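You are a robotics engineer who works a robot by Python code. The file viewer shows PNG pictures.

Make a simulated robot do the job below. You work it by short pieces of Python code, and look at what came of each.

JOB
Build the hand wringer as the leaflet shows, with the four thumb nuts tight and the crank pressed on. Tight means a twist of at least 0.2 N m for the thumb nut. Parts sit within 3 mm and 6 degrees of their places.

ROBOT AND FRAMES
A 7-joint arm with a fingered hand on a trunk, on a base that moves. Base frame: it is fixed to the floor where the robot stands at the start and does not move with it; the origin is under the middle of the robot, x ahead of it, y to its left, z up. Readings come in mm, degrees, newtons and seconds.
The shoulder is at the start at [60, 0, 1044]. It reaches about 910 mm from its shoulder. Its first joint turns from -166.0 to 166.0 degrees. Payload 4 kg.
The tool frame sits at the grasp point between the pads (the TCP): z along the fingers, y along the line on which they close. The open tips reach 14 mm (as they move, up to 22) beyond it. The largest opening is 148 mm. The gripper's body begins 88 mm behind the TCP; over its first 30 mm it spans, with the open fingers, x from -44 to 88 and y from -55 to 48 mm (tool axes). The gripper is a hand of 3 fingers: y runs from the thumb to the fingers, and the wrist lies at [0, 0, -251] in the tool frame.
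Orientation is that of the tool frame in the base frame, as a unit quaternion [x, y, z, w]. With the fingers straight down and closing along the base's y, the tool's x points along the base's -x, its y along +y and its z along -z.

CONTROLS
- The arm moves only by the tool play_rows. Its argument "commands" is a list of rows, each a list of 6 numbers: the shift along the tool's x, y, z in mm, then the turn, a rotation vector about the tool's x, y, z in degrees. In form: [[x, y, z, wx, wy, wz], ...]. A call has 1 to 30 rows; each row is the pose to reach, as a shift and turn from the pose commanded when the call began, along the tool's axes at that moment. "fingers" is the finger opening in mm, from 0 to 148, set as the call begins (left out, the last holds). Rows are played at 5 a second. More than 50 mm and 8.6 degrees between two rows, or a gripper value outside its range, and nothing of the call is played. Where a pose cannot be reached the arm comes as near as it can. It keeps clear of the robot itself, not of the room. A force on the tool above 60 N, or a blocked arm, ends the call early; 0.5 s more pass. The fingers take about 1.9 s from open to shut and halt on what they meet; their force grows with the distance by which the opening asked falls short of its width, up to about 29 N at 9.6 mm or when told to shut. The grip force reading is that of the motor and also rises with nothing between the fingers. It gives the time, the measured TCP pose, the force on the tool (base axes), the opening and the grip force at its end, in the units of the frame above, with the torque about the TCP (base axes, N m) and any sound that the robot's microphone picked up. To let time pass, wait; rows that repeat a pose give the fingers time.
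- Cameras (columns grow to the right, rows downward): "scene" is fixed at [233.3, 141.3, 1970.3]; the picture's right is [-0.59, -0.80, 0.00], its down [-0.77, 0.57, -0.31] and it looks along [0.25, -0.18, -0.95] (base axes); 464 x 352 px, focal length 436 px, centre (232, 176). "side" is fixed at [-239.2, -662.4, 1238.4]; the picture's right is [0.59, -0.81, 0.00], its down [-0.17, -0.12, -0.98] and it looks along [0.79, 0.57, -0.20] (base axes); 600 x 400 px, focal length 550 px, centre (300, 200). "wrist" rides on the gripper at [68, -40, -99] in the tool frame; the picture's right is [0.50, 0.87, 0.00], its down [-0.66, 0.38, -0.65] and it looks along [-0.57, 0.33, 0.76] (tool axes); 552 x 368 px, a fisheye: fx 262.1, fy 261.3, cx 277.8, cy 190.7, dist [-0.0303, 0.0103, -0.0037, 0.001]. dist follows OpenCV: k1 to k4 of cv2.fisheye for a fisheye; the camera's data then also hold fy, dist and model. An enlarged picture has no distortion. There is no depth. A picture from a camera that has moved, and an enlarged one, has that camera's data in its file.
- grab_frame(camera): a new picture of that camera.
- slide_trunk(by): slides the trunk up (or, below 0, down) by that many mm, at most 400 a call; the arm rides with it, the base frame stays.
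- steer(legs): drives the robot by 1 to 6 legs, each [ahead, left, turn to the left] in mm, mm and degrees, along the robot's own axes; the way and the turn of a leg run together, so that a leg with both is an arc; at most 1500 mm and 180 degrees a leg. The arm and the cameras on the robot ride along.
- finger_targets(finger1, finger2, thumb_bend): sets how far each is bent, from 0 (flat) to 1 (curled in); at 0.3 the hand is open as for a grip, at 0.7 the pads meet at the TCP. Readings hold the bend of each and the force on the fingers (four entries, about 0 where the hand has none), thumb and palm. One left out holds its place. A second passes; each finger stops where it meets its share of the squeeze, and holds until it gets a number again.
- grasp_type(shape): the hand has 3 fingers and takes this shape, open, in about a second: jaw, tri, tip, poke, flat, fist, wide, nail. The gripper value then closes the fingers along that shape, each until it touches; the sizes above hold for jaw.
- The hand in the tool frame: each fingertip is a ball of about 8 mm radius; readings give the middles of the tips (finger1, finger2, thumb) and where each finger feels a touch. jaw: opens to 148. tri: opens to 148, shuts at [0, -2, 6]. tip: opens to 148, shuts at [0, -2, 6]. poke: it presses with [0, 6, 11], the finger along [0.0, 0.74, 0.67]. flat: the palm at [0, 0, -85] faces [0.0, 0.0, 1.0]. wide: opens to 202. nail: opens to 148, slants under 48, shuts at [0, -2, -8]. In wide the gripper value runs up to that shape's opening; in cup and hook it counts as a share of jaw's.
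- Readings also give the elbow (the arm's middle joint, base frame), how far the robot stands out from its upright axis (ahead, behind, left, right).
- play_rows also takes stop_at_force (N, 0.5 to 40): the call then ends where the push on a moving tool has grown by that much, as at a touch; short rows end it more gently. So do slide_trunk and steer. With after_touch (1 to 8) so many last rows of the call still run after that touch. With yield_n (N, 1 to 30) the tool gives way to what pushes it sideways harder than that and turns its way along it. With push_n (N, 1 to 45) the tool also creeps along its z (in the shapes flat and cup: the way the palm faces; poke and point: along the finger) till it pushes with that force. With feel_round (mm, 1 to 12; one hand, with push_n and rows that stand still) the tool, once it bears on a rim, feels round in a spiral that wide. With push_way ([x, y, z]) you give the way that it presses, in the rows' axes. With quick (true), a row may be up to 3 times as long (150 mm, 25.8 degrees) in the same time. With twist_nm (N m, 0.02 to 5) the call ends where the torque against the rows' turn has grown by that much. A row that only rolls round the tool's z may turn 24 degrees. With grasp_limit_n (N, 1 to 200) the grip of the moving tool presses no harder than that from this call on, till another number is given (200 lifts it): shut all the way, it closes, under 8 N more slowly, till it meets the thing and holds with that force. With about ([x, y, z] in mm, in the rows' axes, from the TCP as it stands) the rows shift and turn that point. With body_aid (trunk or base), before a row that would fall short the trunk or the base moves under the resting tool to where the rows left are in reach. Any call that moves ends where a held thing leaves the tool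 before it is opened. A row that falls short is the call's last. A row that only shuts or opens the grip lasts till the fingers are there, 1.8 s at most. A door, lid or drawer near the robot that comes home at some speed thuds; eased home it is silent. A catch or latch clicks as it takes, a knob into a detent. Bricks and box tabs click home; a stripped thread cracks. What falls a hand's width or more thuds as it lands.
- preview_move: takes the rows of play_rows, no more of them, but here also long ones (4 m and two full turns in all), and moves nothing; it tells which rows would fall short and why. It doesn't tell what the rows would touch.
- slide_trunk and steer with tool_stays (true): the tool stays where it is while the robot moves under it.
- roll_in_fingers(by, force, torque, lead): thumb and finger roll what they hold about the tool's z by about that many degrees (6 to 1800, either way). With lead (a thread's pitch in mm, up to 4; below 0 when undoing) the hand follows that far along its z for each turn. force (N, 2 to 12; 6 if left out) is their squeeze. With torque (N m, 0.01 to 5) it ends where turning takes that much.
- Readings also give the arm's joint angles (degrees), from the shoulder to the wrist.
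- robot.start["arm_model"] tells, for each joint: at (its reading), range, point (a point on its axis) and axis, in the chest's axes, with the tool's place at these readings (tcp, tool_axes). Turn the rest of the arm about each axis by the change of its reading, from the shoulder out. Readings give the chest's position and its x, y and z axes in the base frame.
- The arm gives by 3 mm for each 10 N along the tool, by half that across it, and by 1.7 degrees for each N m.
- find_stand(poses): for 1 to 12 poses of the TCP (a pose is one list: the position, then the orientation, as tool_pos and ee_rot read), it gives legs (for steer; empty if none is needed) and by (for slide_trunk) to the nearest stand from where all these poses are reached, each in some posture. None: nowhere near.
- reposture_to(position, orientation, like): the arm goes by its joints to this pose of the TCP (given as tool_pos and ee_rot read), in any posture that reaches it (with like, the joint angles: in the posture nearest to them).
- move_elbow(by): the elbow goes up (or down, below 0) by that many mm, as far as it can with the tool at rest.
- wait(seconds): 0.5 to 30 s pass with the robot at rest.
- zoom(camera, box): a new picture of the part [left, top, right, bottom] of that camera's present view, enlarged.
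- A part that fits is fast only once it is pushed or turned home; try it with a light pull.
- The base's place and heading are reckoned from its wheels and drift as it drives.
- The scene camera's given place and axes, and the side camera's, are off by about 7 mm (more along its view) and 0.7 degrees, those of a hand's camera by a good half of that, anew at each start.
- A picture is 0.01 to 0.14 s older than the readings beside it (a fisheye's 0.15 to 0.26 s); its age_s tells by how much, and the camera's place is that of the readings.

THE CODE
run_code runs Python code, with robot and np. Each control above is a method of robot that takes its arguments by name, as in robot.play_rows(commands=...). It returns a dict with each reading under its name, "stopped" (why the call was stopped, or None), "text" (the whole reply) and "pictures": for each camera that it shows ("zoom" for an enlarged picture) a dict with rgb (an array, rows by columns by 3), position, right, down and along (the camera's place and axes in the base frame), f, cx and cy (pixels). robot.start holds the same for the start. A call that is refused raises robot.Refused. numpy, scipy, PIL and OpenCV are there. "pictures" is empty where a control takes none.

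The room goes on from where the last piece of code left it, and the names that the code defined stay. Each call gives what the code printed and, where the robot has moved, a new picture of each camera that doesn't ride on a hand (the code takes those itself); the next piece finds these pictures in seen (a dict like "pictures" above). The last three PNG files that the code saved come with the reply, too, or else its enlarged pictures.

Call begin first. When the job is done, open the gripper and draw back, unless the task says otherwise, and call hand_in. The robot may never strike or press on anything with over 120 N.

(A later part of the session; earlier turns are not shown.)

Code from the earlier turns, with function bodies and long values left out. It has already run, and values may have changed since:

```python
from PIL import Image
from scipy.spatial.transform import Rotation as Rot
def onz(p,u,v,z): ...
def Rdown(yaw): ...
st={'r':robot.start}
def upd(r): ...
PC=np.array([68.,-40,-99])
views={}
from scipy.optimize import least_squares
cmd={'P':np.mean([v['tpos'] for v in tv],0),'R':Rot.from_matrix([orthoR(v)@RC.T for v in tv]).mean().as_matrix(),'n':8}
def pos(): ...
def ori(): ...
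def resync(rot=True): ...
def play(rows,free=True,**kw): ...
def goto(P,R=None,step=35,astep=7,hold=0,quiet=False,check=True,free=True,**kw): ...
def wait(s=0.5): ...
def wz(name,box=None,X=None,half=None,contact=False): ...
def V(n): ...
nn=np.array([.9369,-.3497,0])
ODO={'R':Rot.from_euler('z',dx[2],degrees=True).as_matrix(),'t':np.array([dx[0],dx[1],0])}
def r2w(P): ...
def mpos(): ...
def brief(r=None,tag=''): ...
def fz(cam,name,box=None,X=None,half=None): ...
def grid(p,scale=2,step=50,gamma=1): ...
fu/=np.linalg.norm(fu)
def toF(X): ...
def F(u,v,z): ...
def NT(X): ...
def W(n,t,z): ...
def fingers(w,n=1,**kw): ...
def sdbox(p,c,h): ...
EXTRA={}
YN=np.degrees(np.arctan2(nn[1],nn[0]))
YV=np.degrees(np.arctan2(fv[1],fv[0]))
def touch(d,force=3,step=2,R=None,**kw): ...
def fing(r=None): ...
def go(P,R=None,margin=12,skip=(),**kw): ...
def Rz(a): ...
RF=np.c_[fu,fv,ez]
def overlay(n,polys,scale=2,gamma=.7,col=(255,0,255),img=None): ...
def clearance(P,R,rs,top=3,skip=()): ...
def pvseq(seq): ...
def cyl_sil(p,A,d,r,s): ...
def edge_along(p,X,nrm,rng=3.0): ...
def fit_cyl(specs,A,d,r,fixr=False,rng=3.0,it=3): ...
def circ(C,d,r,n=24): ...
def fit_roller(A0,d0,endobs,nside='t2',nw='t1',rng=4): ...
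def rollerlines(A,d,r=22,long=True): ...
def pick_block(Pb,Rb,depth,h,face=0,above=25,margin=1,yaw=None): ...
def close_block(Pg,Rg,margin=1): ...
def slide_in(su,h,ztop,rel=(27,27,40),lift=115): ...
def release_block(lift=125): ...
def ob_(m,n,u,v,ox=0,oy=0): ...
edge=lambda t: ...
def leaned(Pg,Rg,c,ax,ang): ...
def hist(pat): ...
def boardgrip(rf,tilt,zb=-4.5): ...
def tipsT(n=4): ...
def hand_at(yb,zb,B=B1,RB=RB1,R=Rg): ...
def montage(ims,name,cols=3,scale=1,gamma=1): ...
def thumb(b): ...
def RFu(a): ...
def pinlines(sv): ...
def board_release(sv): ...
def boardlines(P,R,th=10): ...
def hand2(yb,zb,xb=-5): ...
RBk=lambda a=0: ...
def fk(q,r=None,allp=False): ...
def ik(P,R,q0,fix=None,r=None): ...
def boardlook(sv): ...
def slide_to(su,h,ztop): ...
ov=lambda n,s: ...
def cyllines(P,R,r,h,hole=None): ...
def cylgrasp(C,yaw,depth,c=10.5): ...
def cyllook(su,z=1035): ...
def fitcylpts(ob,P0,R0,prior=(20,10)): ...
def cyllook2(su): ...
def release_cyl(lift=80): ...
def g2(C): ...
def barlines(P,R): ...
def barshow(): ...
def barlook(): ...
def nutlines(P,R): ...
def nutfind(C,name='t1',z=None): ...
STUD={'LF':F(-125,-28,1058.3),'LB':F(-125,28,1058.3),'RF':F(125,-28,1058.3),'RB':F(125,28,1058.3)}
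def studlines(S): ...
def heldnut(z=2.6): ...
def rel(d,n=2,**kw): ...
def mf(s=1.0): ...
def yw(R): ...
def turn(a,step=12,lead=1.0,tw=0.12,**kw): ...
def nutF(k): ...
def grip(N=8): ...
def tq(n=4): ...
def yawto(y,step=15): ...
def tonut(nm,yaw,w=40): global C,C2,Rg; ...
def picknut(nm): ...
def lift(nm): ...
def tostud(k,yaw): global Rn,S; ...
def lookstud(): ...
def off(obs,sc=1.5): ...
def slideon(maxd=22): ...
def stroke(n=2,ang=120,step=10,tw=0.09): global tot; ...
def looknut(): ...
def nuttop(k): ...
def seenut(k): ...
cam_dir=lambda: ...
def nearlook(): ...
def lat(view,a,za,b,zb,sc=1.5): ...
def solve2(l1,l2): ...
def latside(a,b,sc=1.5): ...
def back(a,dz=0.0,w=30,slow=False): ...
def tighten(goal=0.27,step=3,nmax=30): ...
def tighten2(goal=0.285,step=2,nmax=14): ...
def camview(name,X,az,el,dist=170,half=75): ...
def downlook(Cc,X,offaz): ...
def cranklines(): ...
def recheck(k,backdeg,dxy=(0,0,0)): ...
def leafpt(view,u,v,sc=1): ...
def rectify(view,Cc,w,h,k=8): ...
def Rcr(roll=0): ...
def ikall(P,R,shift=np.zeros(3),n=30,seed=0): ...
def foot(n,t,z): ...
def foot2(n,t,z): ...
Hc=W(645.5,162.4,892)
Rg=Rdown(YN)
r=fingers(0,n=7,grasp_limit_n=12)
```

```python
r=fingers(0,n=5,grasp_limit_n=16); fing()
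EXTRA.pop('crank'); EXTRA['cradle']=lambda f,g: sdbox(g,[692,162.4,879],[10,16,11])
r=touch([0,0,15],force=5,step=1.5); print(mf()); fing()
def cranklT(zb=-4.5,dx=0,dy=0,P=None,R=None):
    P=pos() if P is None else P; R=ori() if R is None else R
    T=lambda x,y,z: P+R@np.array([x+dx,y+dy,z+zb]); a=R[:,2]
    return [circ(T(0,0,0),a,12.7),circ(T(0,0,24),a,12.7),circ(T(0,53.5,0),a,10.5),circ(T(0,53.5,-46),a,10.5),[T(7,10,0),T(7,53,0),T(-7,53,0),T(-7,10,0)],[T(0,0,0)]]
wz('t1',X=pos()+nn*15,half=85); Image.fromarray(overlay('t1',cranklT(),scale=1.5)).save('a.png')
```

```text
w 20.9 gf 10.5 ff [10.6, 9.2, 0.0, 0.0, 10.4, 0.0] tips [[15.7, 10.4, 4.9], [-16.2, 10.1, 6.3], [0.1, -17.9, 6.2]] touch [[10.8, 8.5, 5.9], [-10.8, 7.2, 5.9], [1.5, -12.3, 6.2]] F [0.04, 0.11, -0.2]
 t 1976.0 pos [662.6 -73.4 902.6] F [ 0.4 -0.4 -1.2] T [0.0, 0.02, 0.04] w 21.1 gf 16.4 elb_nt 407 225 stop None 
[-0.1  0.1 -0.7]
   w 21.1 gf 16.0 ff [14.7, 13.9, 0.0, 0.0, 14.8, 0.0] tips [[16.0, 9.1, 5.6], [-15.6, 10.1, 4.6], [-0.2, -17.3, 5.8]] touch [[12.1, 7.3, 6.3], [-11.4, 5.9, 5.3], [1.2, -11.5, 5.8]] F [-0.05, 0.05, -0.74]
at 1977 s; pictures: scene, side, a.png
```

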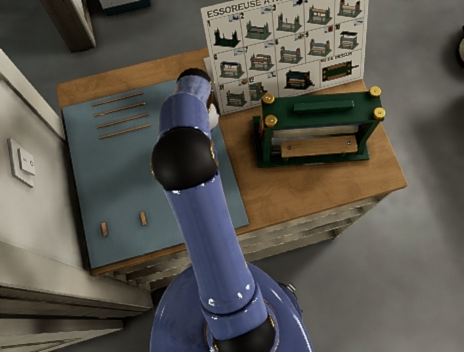

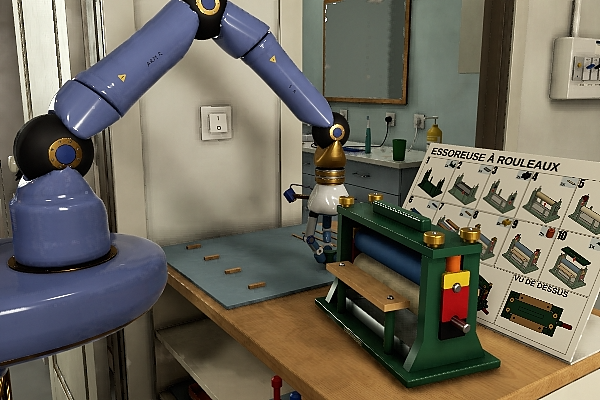

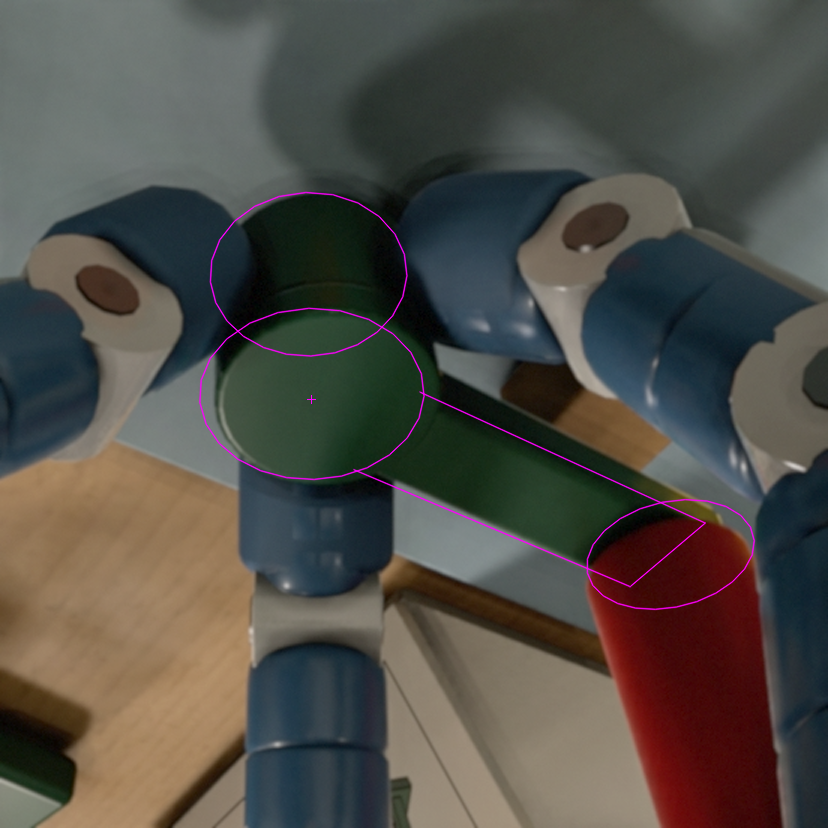

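```python
go(np.r_[pos()[:2],1110],step=20,margin=3,quiet=True); fing()
Pv=W(330,-200,1130)
go(W(450,60,1120),step=25,quiet=True); go(Pv,Rdown(-50),step=25,astep=6,quiet=True); wait(1); fing(); print(st['r']['joint angles'])
fz('side','k0',X=pos()+ori()@np.array([0,22,-15]),half=60); views['k0']['tp']=(pos(),ori())
Image.fromarray(overlay('k0',cranklT(),scale=2)).save('a.png')
```

```text
w 21.2 gf 16.1 ff [15.3, 14.5, 0.0, 0.1, 15.6, 0.0] tips [[16.1, 10.5, 4.3], [-14.8, 9.1, 4.7], [-0.2, -17.3, 5.8]] touch [[11.9, 7.7, 5.4], [-12.0, 6.3, 4.5], [0.9, -12.0, 6.4]] F [0.4, 0.2, -1.2]
   w 20.1 gf 16.2 ff [15.0, 14.5, 0.0, 0.0, 15.4, 0.0] tips [[16.1, 8.6, 4.8], [-14.8, 9.1, 4.7], [-0.3, -17.1, 6.7]] touch [[12.0, 6.9, 5.2], [-11.6, 6.1, 4.8], [0.8, -12.1, 6.3]] F [-0.09, 0.05, -0.92]
[28.2, 19.4, -47.5, 95.8, 15.1, 71.2, -49.7]
at 1986 s; pictures: scene, side, a.png
```

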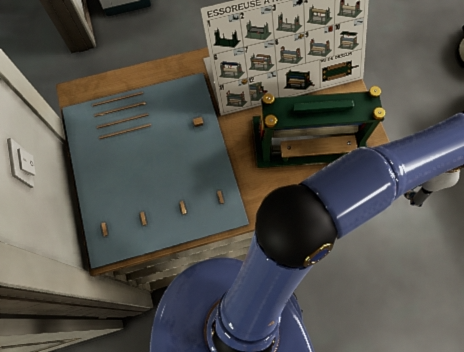

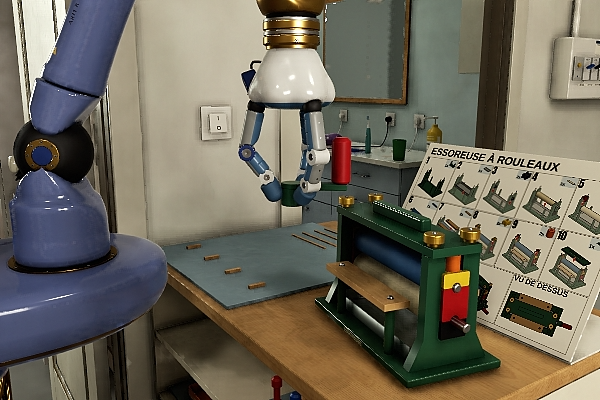

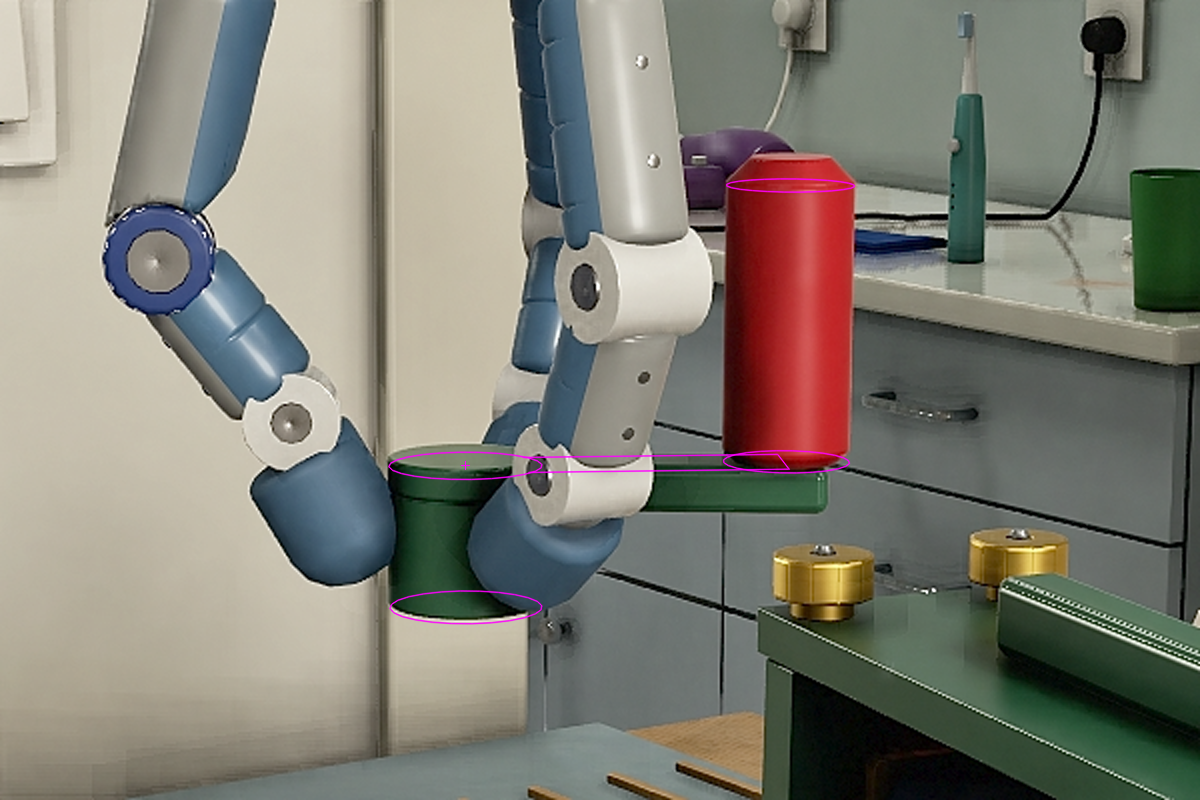

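```python
go(W(400,60,1160),Rdown(-40),step=25,astep=6,quiet=True); fing(); print(st['r']['joint angles'],NT(r2w(st['r']['chest position'])))
r=upd(robot.steer(legs=[[-30,0,0]])); print(r['robot x, y, heading'],r['stopped'])
r=upd(robot.steer(legs=[[0,-240,0]])); print(r['robot x, y, heading'],r['stopped'],NT(r2w(r['chest position'])))
```

```text
w 20.3 gf 15.8 ff [14.8, 15.1, 0.0, 0.0, 16.0, 0.2] tips [[15.1, 8.5, 5.9], [-16.0, 9.2, 4.9], [-0.3, -17.1, 6.7]] touch [[10.2, 7.4, 4.7], [-10.9, 5.7, 5.4], [1.5, -12.3, 5.8]] F [-0.2, 0.0, -0.2]
[0.7, -13.7, -23.9, 120.9, -5.9, 71.7, -2.8] [  93.5  200.9 1141.5]
[129.5, 169.2, -20.2] None
[45.0, -58.8, -20.9] None [  63.9  -42.6 1141.8]
at 1993 s; pictures: scene, side
```

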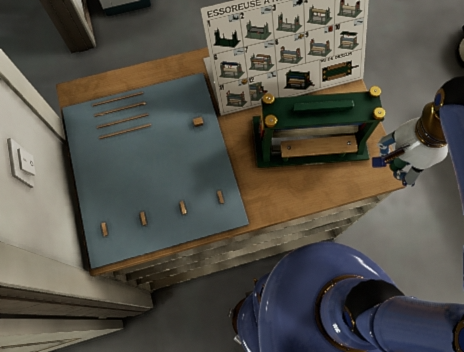

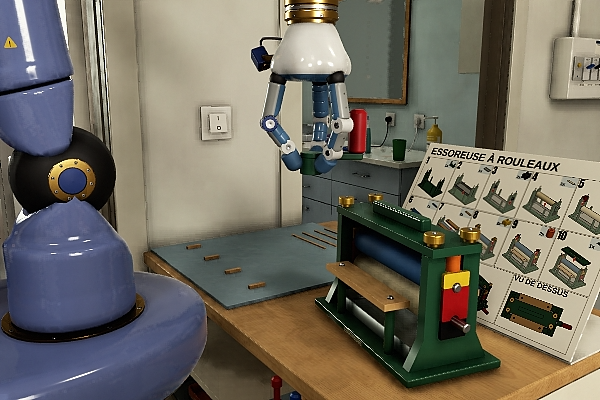

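```python
r=upd(robot.steer(legs=[[0,-220,0]])); print(r['robot x, y, heading'],r['stopped'],NT(r2w(r['chest position']))); wait(1); resync(); fing(); print(NT(pos()),st['r']['joint angles'])
```

```text
[-31.4, -269.6, -21.0] None [  59.5 -271.2 1141.3]
   w 20.5 gf 15.7 ff [15.1, 15.1, 0.0, 0.0, 16.0, 0.0] tips [[15.1, 8.5, 5.9], [-14.4, 8.7, 4.6], [-0.3, -17.1, 6.7]] touch [[9.4, 7.0, 5.4], [-11.0, 6.4, 5.2], [1.5, -12.2, 6.7]] F [0.05, 0.12, -0.89]
[ 365.5 -413.  1159.2] [0.7, -13.7, -24.0, 120.9, -5.9, 71.7, -2.9]
at 1996 s; pictures: scene, side
```

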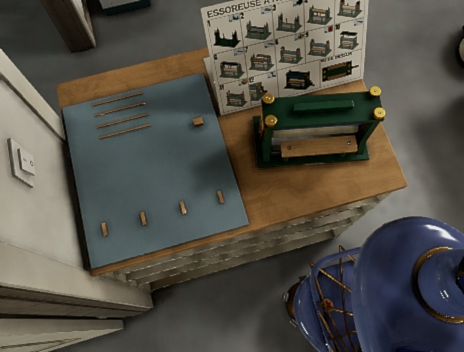

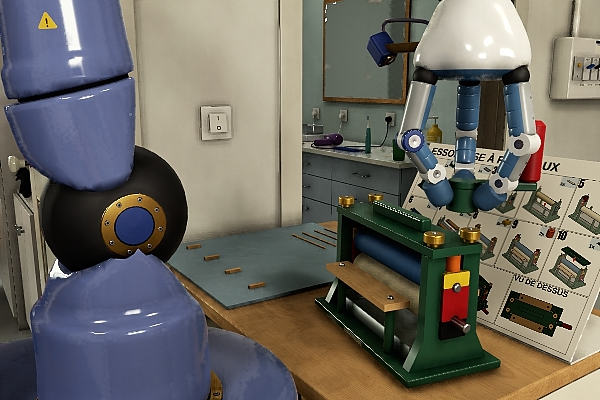

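```python
for k in range(4): goto(pos()+[0,0,4*(-1)**k],quiet=True)
ims=[]; vv=[]
for i,(P,yaw) in enumerate([(F(-30,-40,1125),YV+60),(F(20,60,1125),YV-100)]):
    go(P+[0,0,12],Rdown(yaw),step=25,astep=7,quiet=True); go(P,Rdown(yaw),step=4,hold=3,quiet=True); wait(); print(st['r']['joint angles'])
    for k,X in STUD.items():
        n='rl%d%s'%(i,k); wz(n,X=X,half=22); vv.append((n,k)); ims.append(overlay(n,[[X]],scale=.8))
montage(ims,'a.png',cols=4)
```

```text
[-23.2, 18.8, 2.6, 90.3, -1.0, 70.9, -23.1]
[-31.8, 31.7, -28.2, 74.1, 15.0, 77.7, 115.0]
at 2013 s; pictures: scene, side, a.png
```

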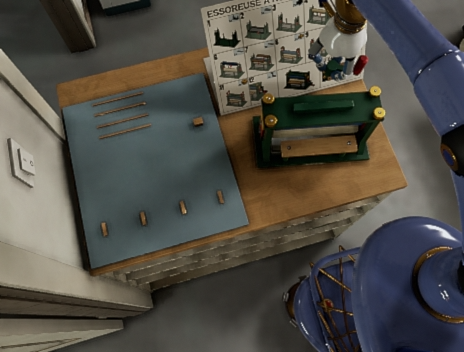

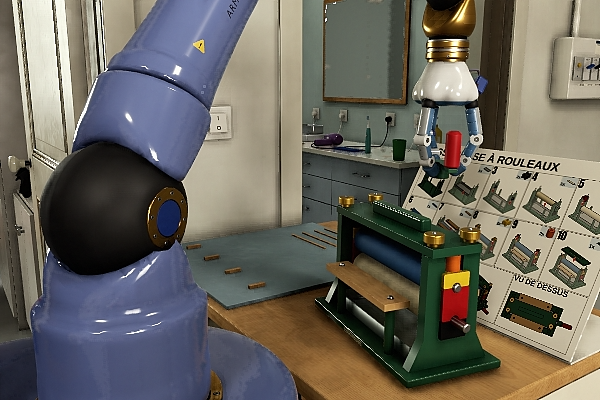

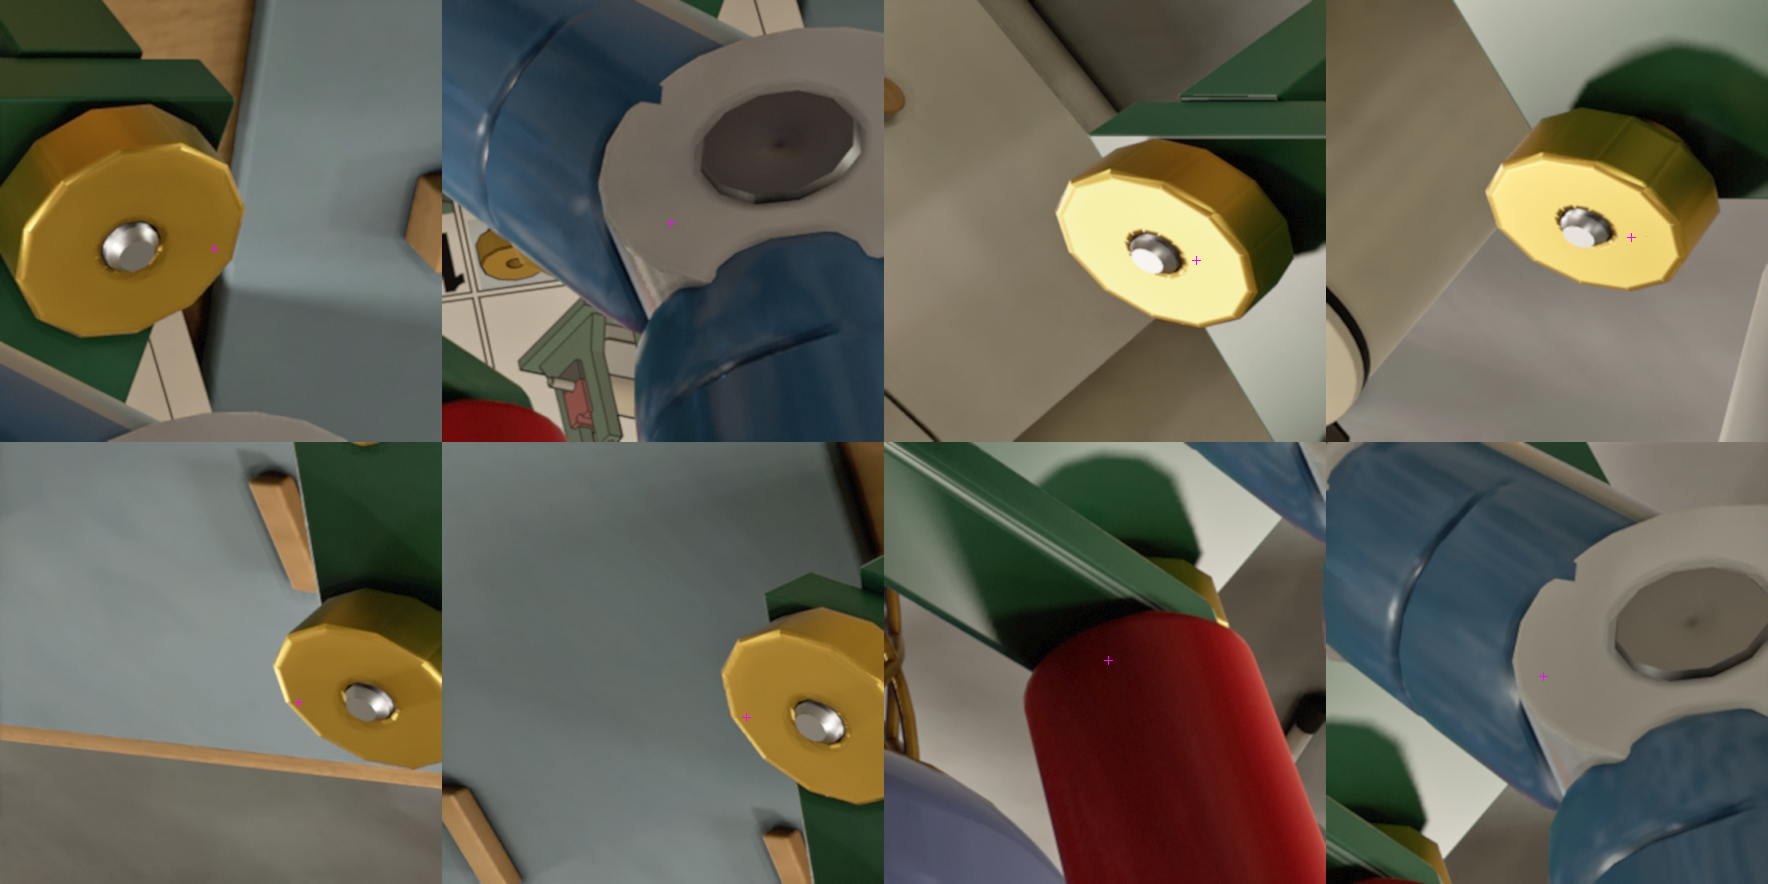

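```python
def fixodo(obs,sc):
    A=np.array([onz(V(n),u/sc,v/sc,1058.3) for n,k,u,v in obs]); B=np.array([STUD[k] for n,k,u,v in obs])
    f=lambda x: (A-(B@Rz(x[2]).T+[x[0],x[1],0]))[:,:2].ravel()
    s=least_squares(f,np.zeros(3)); dx=s.x; print('drift',dx,'res',s.fun.round(1),'at frame',(Rz(dx[2])@F(0,0,0)+[dx[0],dx[1],0]-F(0,0,0)).round(1))
    R_=Rz(dx[2]); t_=np.array([dx[0],dx[1],0])
    ODO['t']=ODO['t']+ODO['R']@t_; ODO['R']=ODO['R']@R_
    cmd['P']=R_.T@(cmd['P']-t_); cmd['R']=R_.T@cmd['R']
fixodo([('rl0LF','LF',135,252),('rl0RF','RF',266,259),('rl0RB','RB',255,234),('rl1LF','LF',362,266),('rl1LB','LB',371,286)],.8)
ims=[]
for i,(P,yaw) in enumerate([(F(10,-70,1125),YV+60),(F(-10,-10,1125),YV+70)]):
    if i==0: go(F(10,0,1137),Rdown(YV-20),step=25,astep=7,quiet=True)
    go(P+[0,0,12],Rdown(yaw),step=25,astep=7,quiet=True); go(P,Rdown(yaw),step=4,hold=3,quiet=True); wait(); print(st['r']['joint angles'])
    for k,X in STUD.items():
        n='rl%d%s'%(i,k); wz(n,X=X,half=22); ims.append(overlay(n,[[X]],scale=.8))
montage(ims,'a.png',cols=4)
```

```text
drift [-1.7 -3.6 -0.4] res [-1.4 -0.7  0.8  0.9  0.5  1.5  0.2 -1.1 -0.2 -0.7] at frame [-3.8 -7.   0. ]
[-22.6, 10.4, -0.5, 102.0, -0.1, 67.6, -26.3]
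[-19.9, 20.5, 0.4, 88.0, -0.2, 71.3, -37.9]
at 2025 s; pictures: scene, side, a.png
```

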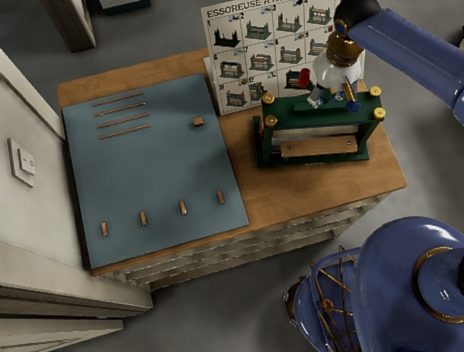

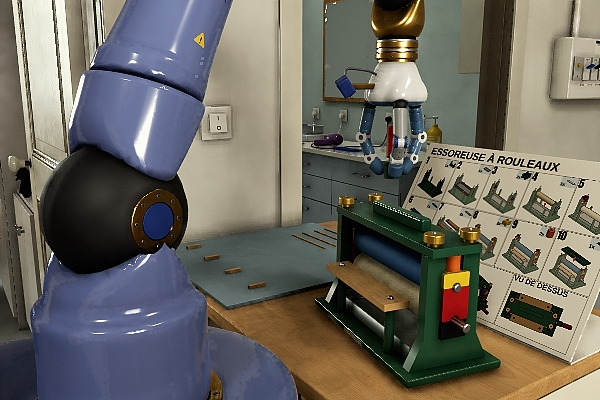

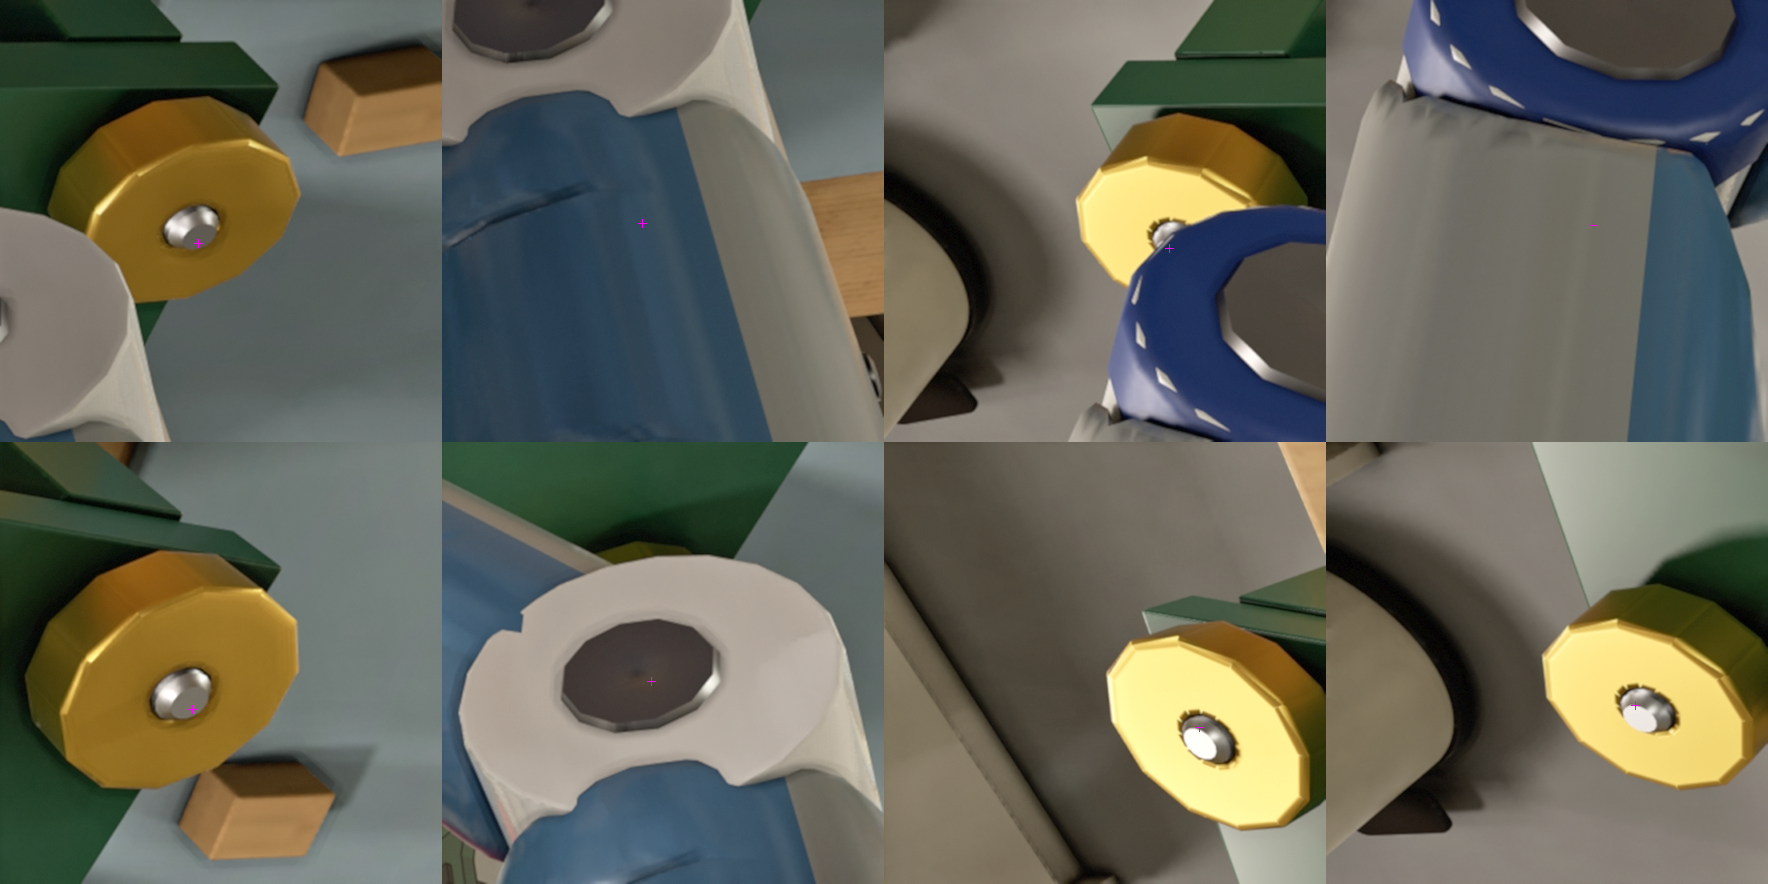

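```python
obs=[('rl0LF','LF',195,236),('rl1LF','LF',186,257),('rl1RF','RF',314,302),('rl1RB','RB',314,275)]
for dz in (-2,0,2):
    A=np.array([onz(V(n),u/.8,v/.8,1058.3+dz) for n,k,u,v in obs]); print(dz,[(toF(a)[:2]-toF(STUD[k])[:2]).round(1).tolist() for a,(n,k,u,v) in zip(A,obs)])
fixodo(obs,.8)
q0=np.array(st['r']['joint angles'])
for roll in (0,-60,60,120,-120):
    q,e=ik(F(215,0,940.5),Rcr(roll),np.array([35,63,0,105,65,95,10+roll]),fix=(2,0)); R=Rcr(roll); print(roll,q.round(0),round(e,2),'cam',(RF.T@R@PC).round(0),'handle',(RF.T@R[:,1]).round(2))
```

```text
-2 [[-0.7, 0.3], [-0.0, -0.4], [2.4, 3.1], [1.3, 3.2]]
0 [[1.0, -1.1], [1.5, -1.1], [1.0, 2.3], [-0.1, 1.8]]
2 [[2.6, -2.6], [3.1, -1.8], [-0.4, 1.5], [-1.5, 0.3]]
drift [-3.9 -7.2  0.7] res [ 0.1  0.  -0.2 -0.5  0.2 -0.1 -0.   0.5] at frame [ 0.  -0.8  0. ]
0 [ 40.  69.  -0.  90.  62. 100.  18.] 0.0 cam [99. 68. 40.] handle [ 0.  0. -1.]
-60 [ 40.  69.  -0.  90.  62. 100. -42.] 0.0 cam [99. -1. 79.] handle [-0.   0.9 -0.5]
60 [ 40.  69.  -0.  90.  62. 100.  78.] 0.0 cam [ 99.  69. -39.] handle [ 0.  -0.9 -0.5]
120 [ 40.  69.  -0.  90.  62. 100. 138.] 0.0 cam [ 99.   1. -79.] handle [ 0.  -0.9  0.5]
-120 [  40.   69.   -0.   90.   62.  100. -102.] 0.0 cam [ 99. -69.  39.] handle [-0.   0.9  0.5]
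at 2025 s; pictures: none, as the robot has not moved
```

```python
Rc=Rcr(-60); Rd=Rdown(YV-30)
go(F(130,-10,1135),Rdown(YV+10),step=25,astep=7,quiet=True); go(F(270,0,1120),Rd,step=25,astep=7,quiet=True); print(st['r']['joint angles'])
def Rmid(s): return Rd@Rot.from_rotvec(Rot.from_matrix(Rd.T@Rc).as_rotvec()*s).as_matrix()
print(np.degrees(np.linalg.norm(Rot.from_matrix(Rd.T@Rc).as_rotvec())))
pv=pvseq([(F(265,0,1070),Rmid(.33)),(F(260,0,1030),Rmid(.66)),(F(250,0,1000),Rc),(F(215,0,940.5),Rc),(F(165,0,940.5),Rc)]); print(pv['text'])
go(F(265,0,1070),Rmid(.33),step=20,astep=6,quiet=True); go(F(260,0,1030),Rmid(.66),step=20,astep=6,quiet=True); print(st['r']['joint angles'],NT(r2w(st['r']['elbow']))); fing()
```

```text
[-7.1, 13.1, -27.0, 101.3, 6.3, 67.1, 18.8]
90.0
every row is in reach
fingertips at the last pose, as now bent (base frame): [[425.0, -457.0, 949.0], [411.0, -449.0, 922.0], [399.0, -441.0, 949.0]]
[29.6, 40.4, -15.7, 99.9, 54.8, 90.5, -30.7] [ 327.  -394.8 1373.2]
   w 20.4 gf 16.2 ff [15.2, 15.1, 0.0, 0.0, 14.9, 0.1] tips [[15.8, 9.7, 4.7], [-15.8, 8.8, 5.3], [-0.3, -17.1, 6.7]] touch [[10.8, 7.0, 5.3], [-11.9, 5.8, 4.4], [0.1, -11.8, 6.0]] F [0.5, 0.0, -0.3]
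at 2032 s; pictures: scene, side
```

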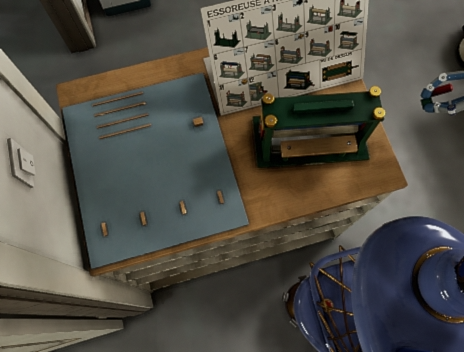

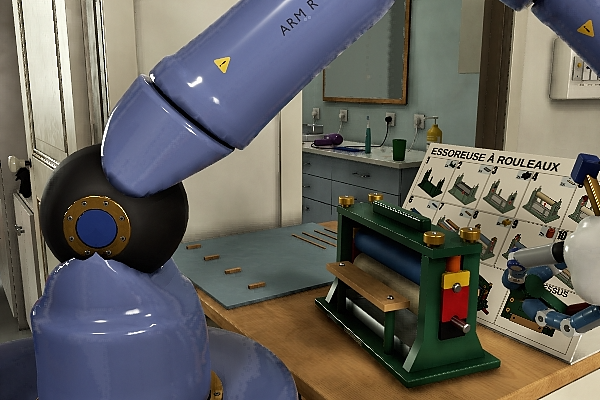

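```python
go(F(250,0,1000),Rc,step=15,astep=5,hold=3,quiet=True); wait(); print(st['r']['joint angles'],NT(r2w(st['r']['elbow']))); fing()
fz('scene','s1',X=pos(),half=29); fz('side','d1',X=pos(),half=45)
Image.fromarray(grid(V('s1'),2,gamma=.55)).save('a.png'); Image.fromarray(overlay('d1',cranklT(),scale=1.8)).save('b.png')
```

```text
[45.3, 61.4, 2.0, 91.0, 58.8, 103.6, -35.9] [ 335.1 -483.6 1270.6]
   w 20.4 gf 16.0 ff [15.5, 15.2, 0.0, 0.0, 14.7, 0.0] tips [[15.8, 9.7, 4.7], [-15.8, 8.8, 5.3], [-0.3, -17.1, 6.7]] touch [[10.0, 7.0, 5.0], [-12.4, 7.1, 5.1], [-0.5, -12.1, 6.1]] F [-0.19, -0.32, -0.01]
at 2035 s; pictures: scene, side, a.png, b.png
```

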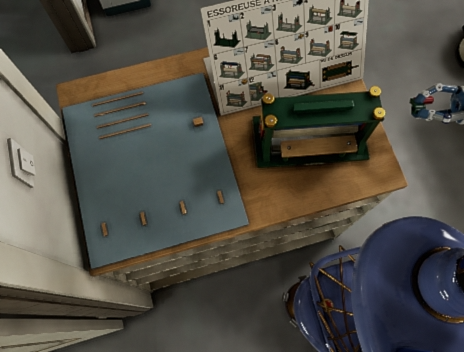

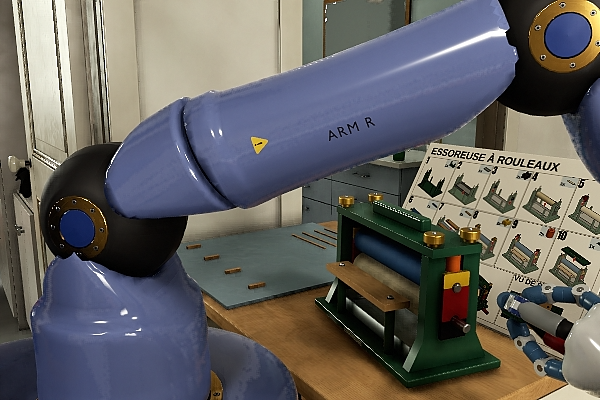

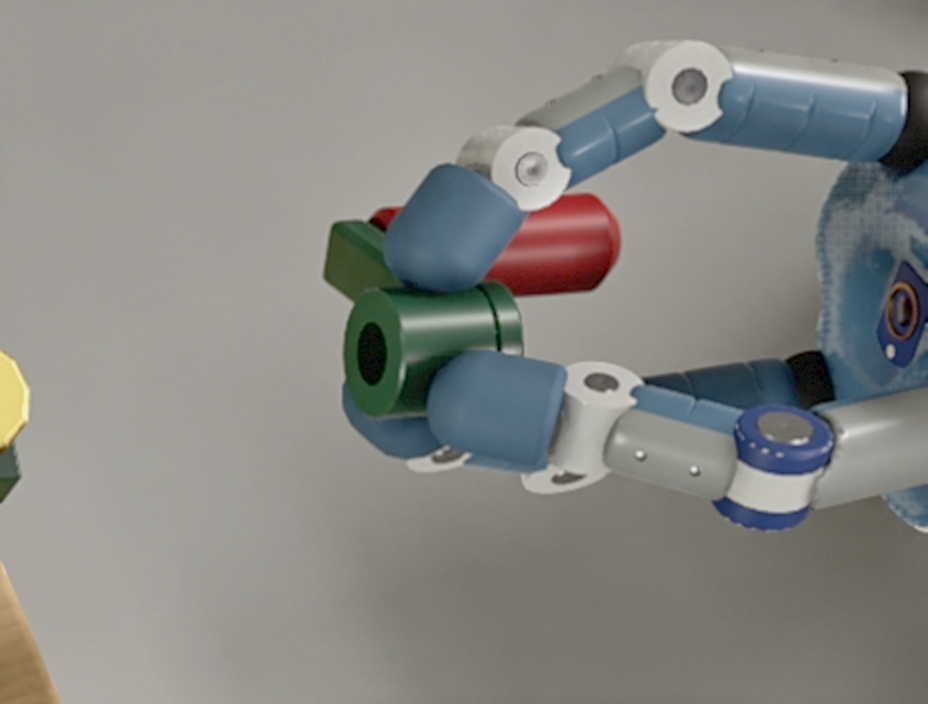

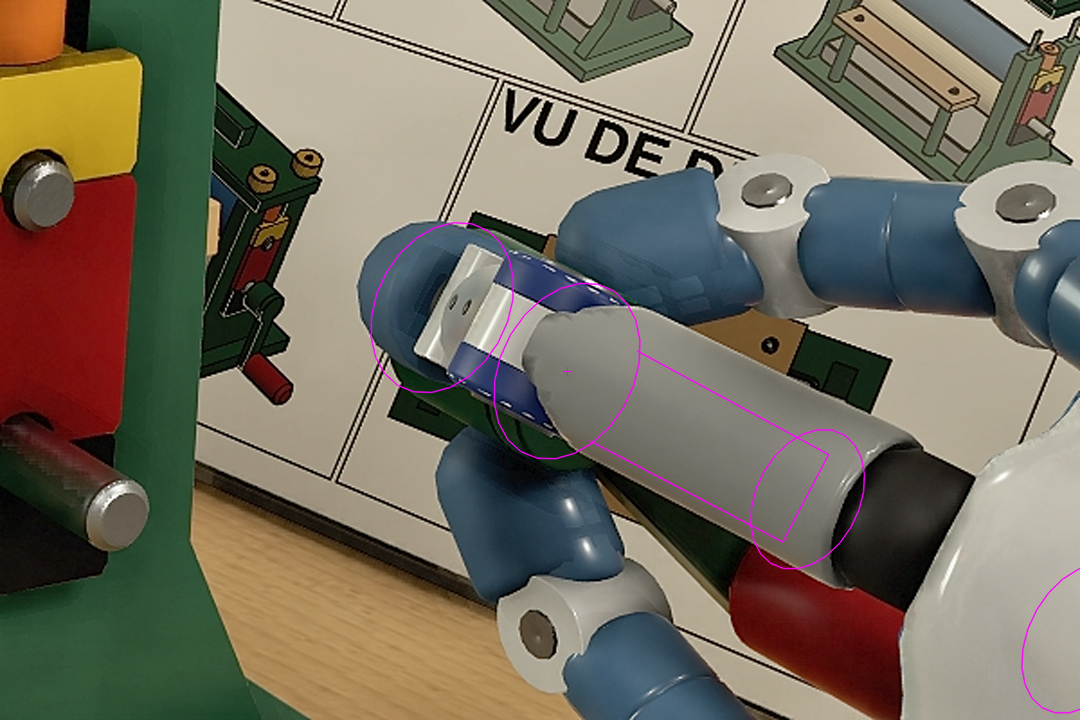

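```python
wz('t1',X=pos()+ori()@np.array([0,15,0]),half=85); Image.fromarray(overlay('t1',cranklT(),scale=1.5)).save('a.png')
Image.fromarray(overlay('s1',cranklT(),scale=2,gamma=.55)).save('b.png')
```

```text
at 2035 s; pictures: a.png, b.png
```

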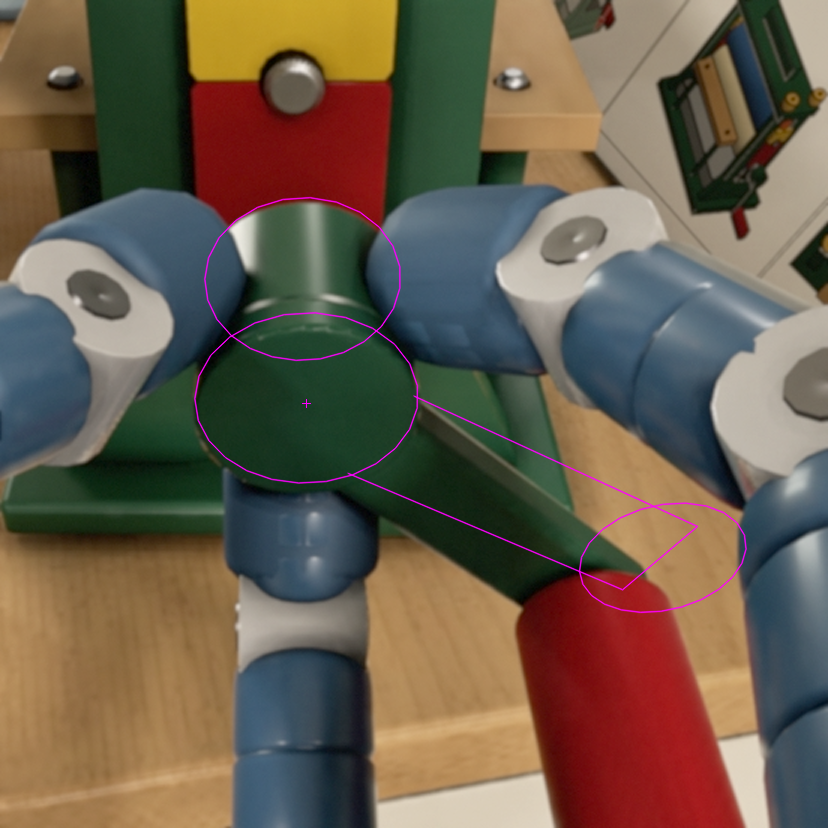

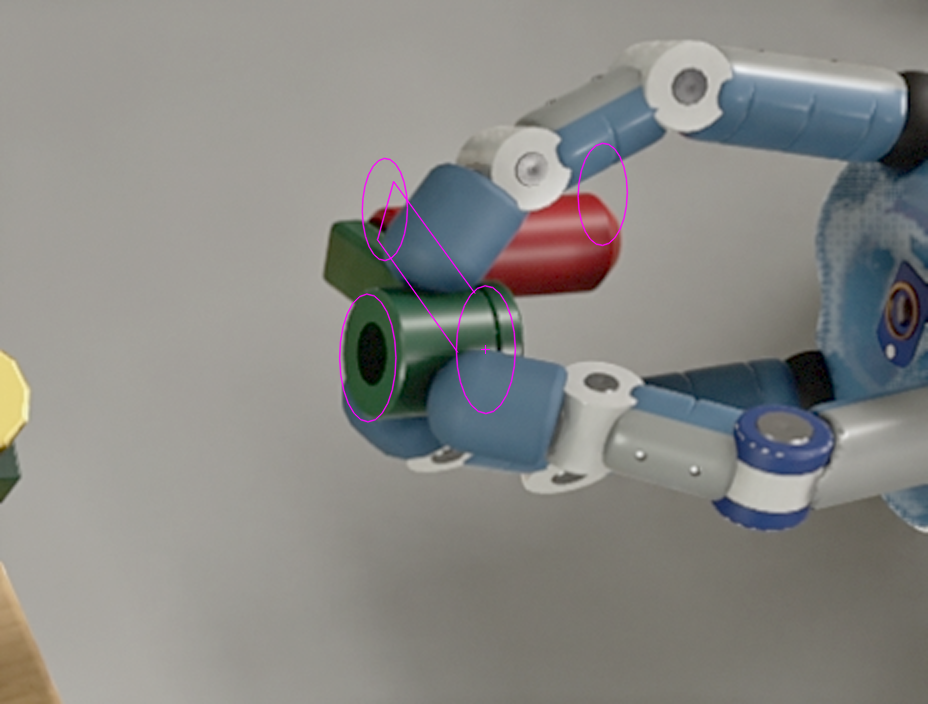

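```python
Rc=Rcr(-17)
go(F(240,0,975),Rc,step=10,astep=7,quiet=True); go(F(215,0,940.5),Rc,step=8,quiet=True); go(F(206,0,940.5),Rc,step=2,hold=4); wait(); fing(); print(st['r']['joint angles'])
def shaftlines(ue=166): return [circ(F(ue-1.5,0,940.5),fu,6),circ(F(ue,0,940.5),fu,4.5),circ(F(138.8,0,940.5),fu,6),[F(ue,0,940.5)]]
def hublines(): return [cranklT()[k] for k in (0,1,5)]
def looksh(lines=True):
    wz('t1',X=pos()-fu*22,half=55); fz('side','d1',X=F(172,0,940),half=30)
    L=shaftlines()+hublines() if lines else []
    Image.fromarray(overlay('t1',L,scale=1.6,gamma=.55)).save('a.png'); Image.fromarray(overlay('d1',L,scale=2,gamma=.55)).save('b.png')
looksh()
```

```text
t 2040.5 pos [ 384.8 -484.1  940.8] F [ 0.7  0.1 -0.8] T [-0.04, 0.01, 0.02] w 20.4 gf 16.0 elb_nt 357 -489 stop None 
   w 20.4 gf 16.1 ff [14.4, 15.4, 0.1, 0.0, 14.4, 0.0] tips [[15.8, 9.7, 4.7], [-15.9, 8.3, 3.9], [-0.3, -17.1, 6.7]] touch [[9.6, 6.5, 4.7], [-11.7, 6.9, 5.3], [0.7, -12.1, 6.2]] F [0.01, 0.14, -0.76]
[43.3, 68.6, 5.3, 91.5, 59.5, 96.2, 2.4]
at 2041 s; pictures: scene, side, a.png, b.png
```

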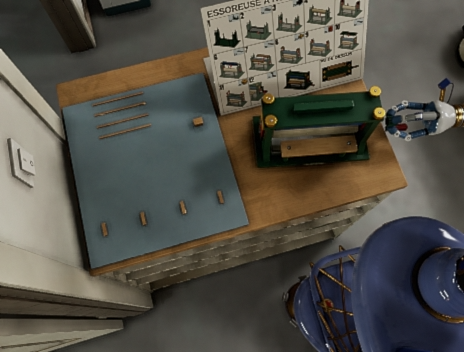

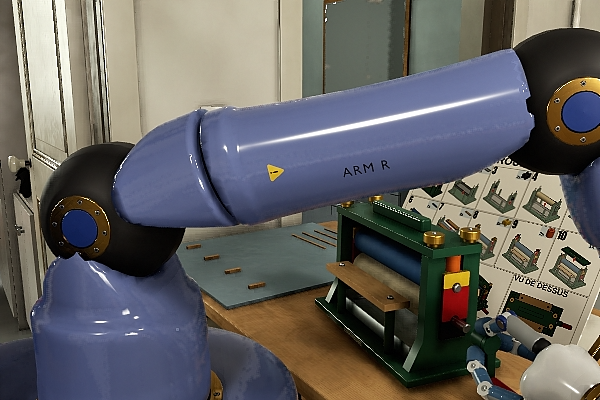

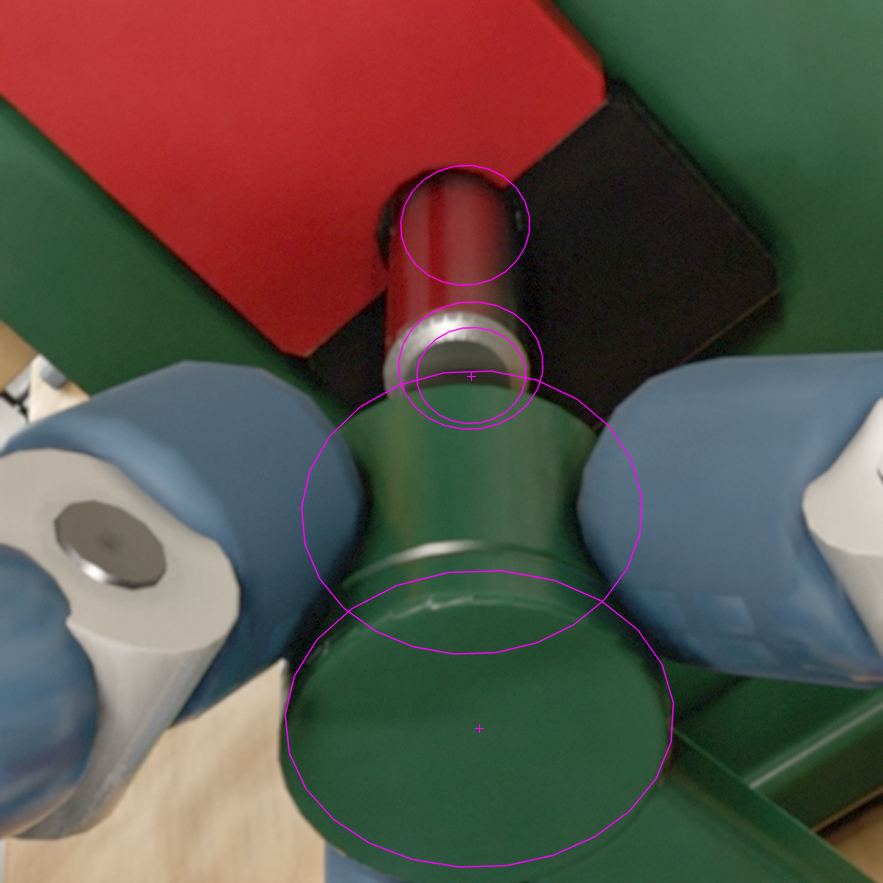

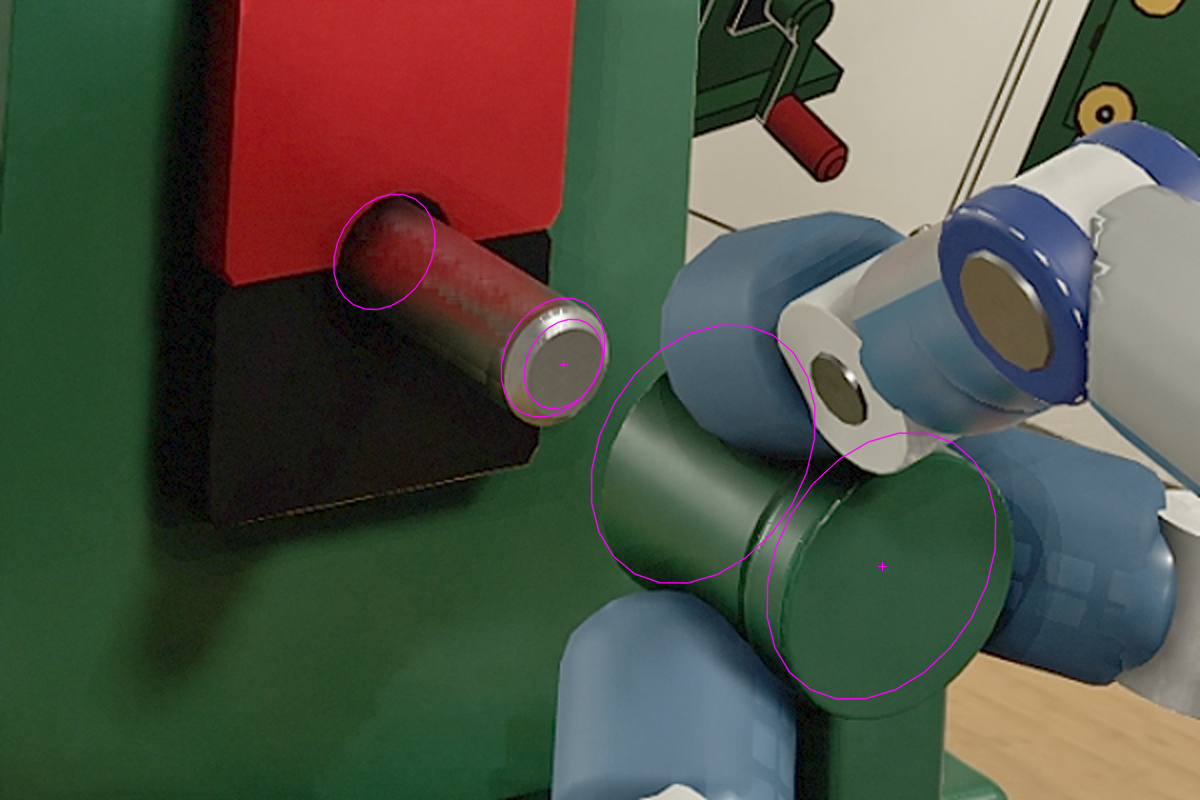

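```python
def relT(d,n=3,**kw): return play([list(map(float,d))+[0,0,0]]*n,free=False,**kw)
relT([-.5,-.9,0]); r=touch(-fu*18,force=2.5,step=2); wait(); print(toF(mpos()),toF(pos())); looksh()
```

```text
t 2044.4 pos [ 394.3 -469.3  943.5] F [-0.7  0.8 -1.1] T [0.03, -0.02, 0.03] w 20.4 gf 15.8 elb_nt 365 -483 stop None 
[188.9  -1.5 943.5] [188.1  -1.2 941.3]
at 2045 s; pictures: scene, side, a.png, b.png
```

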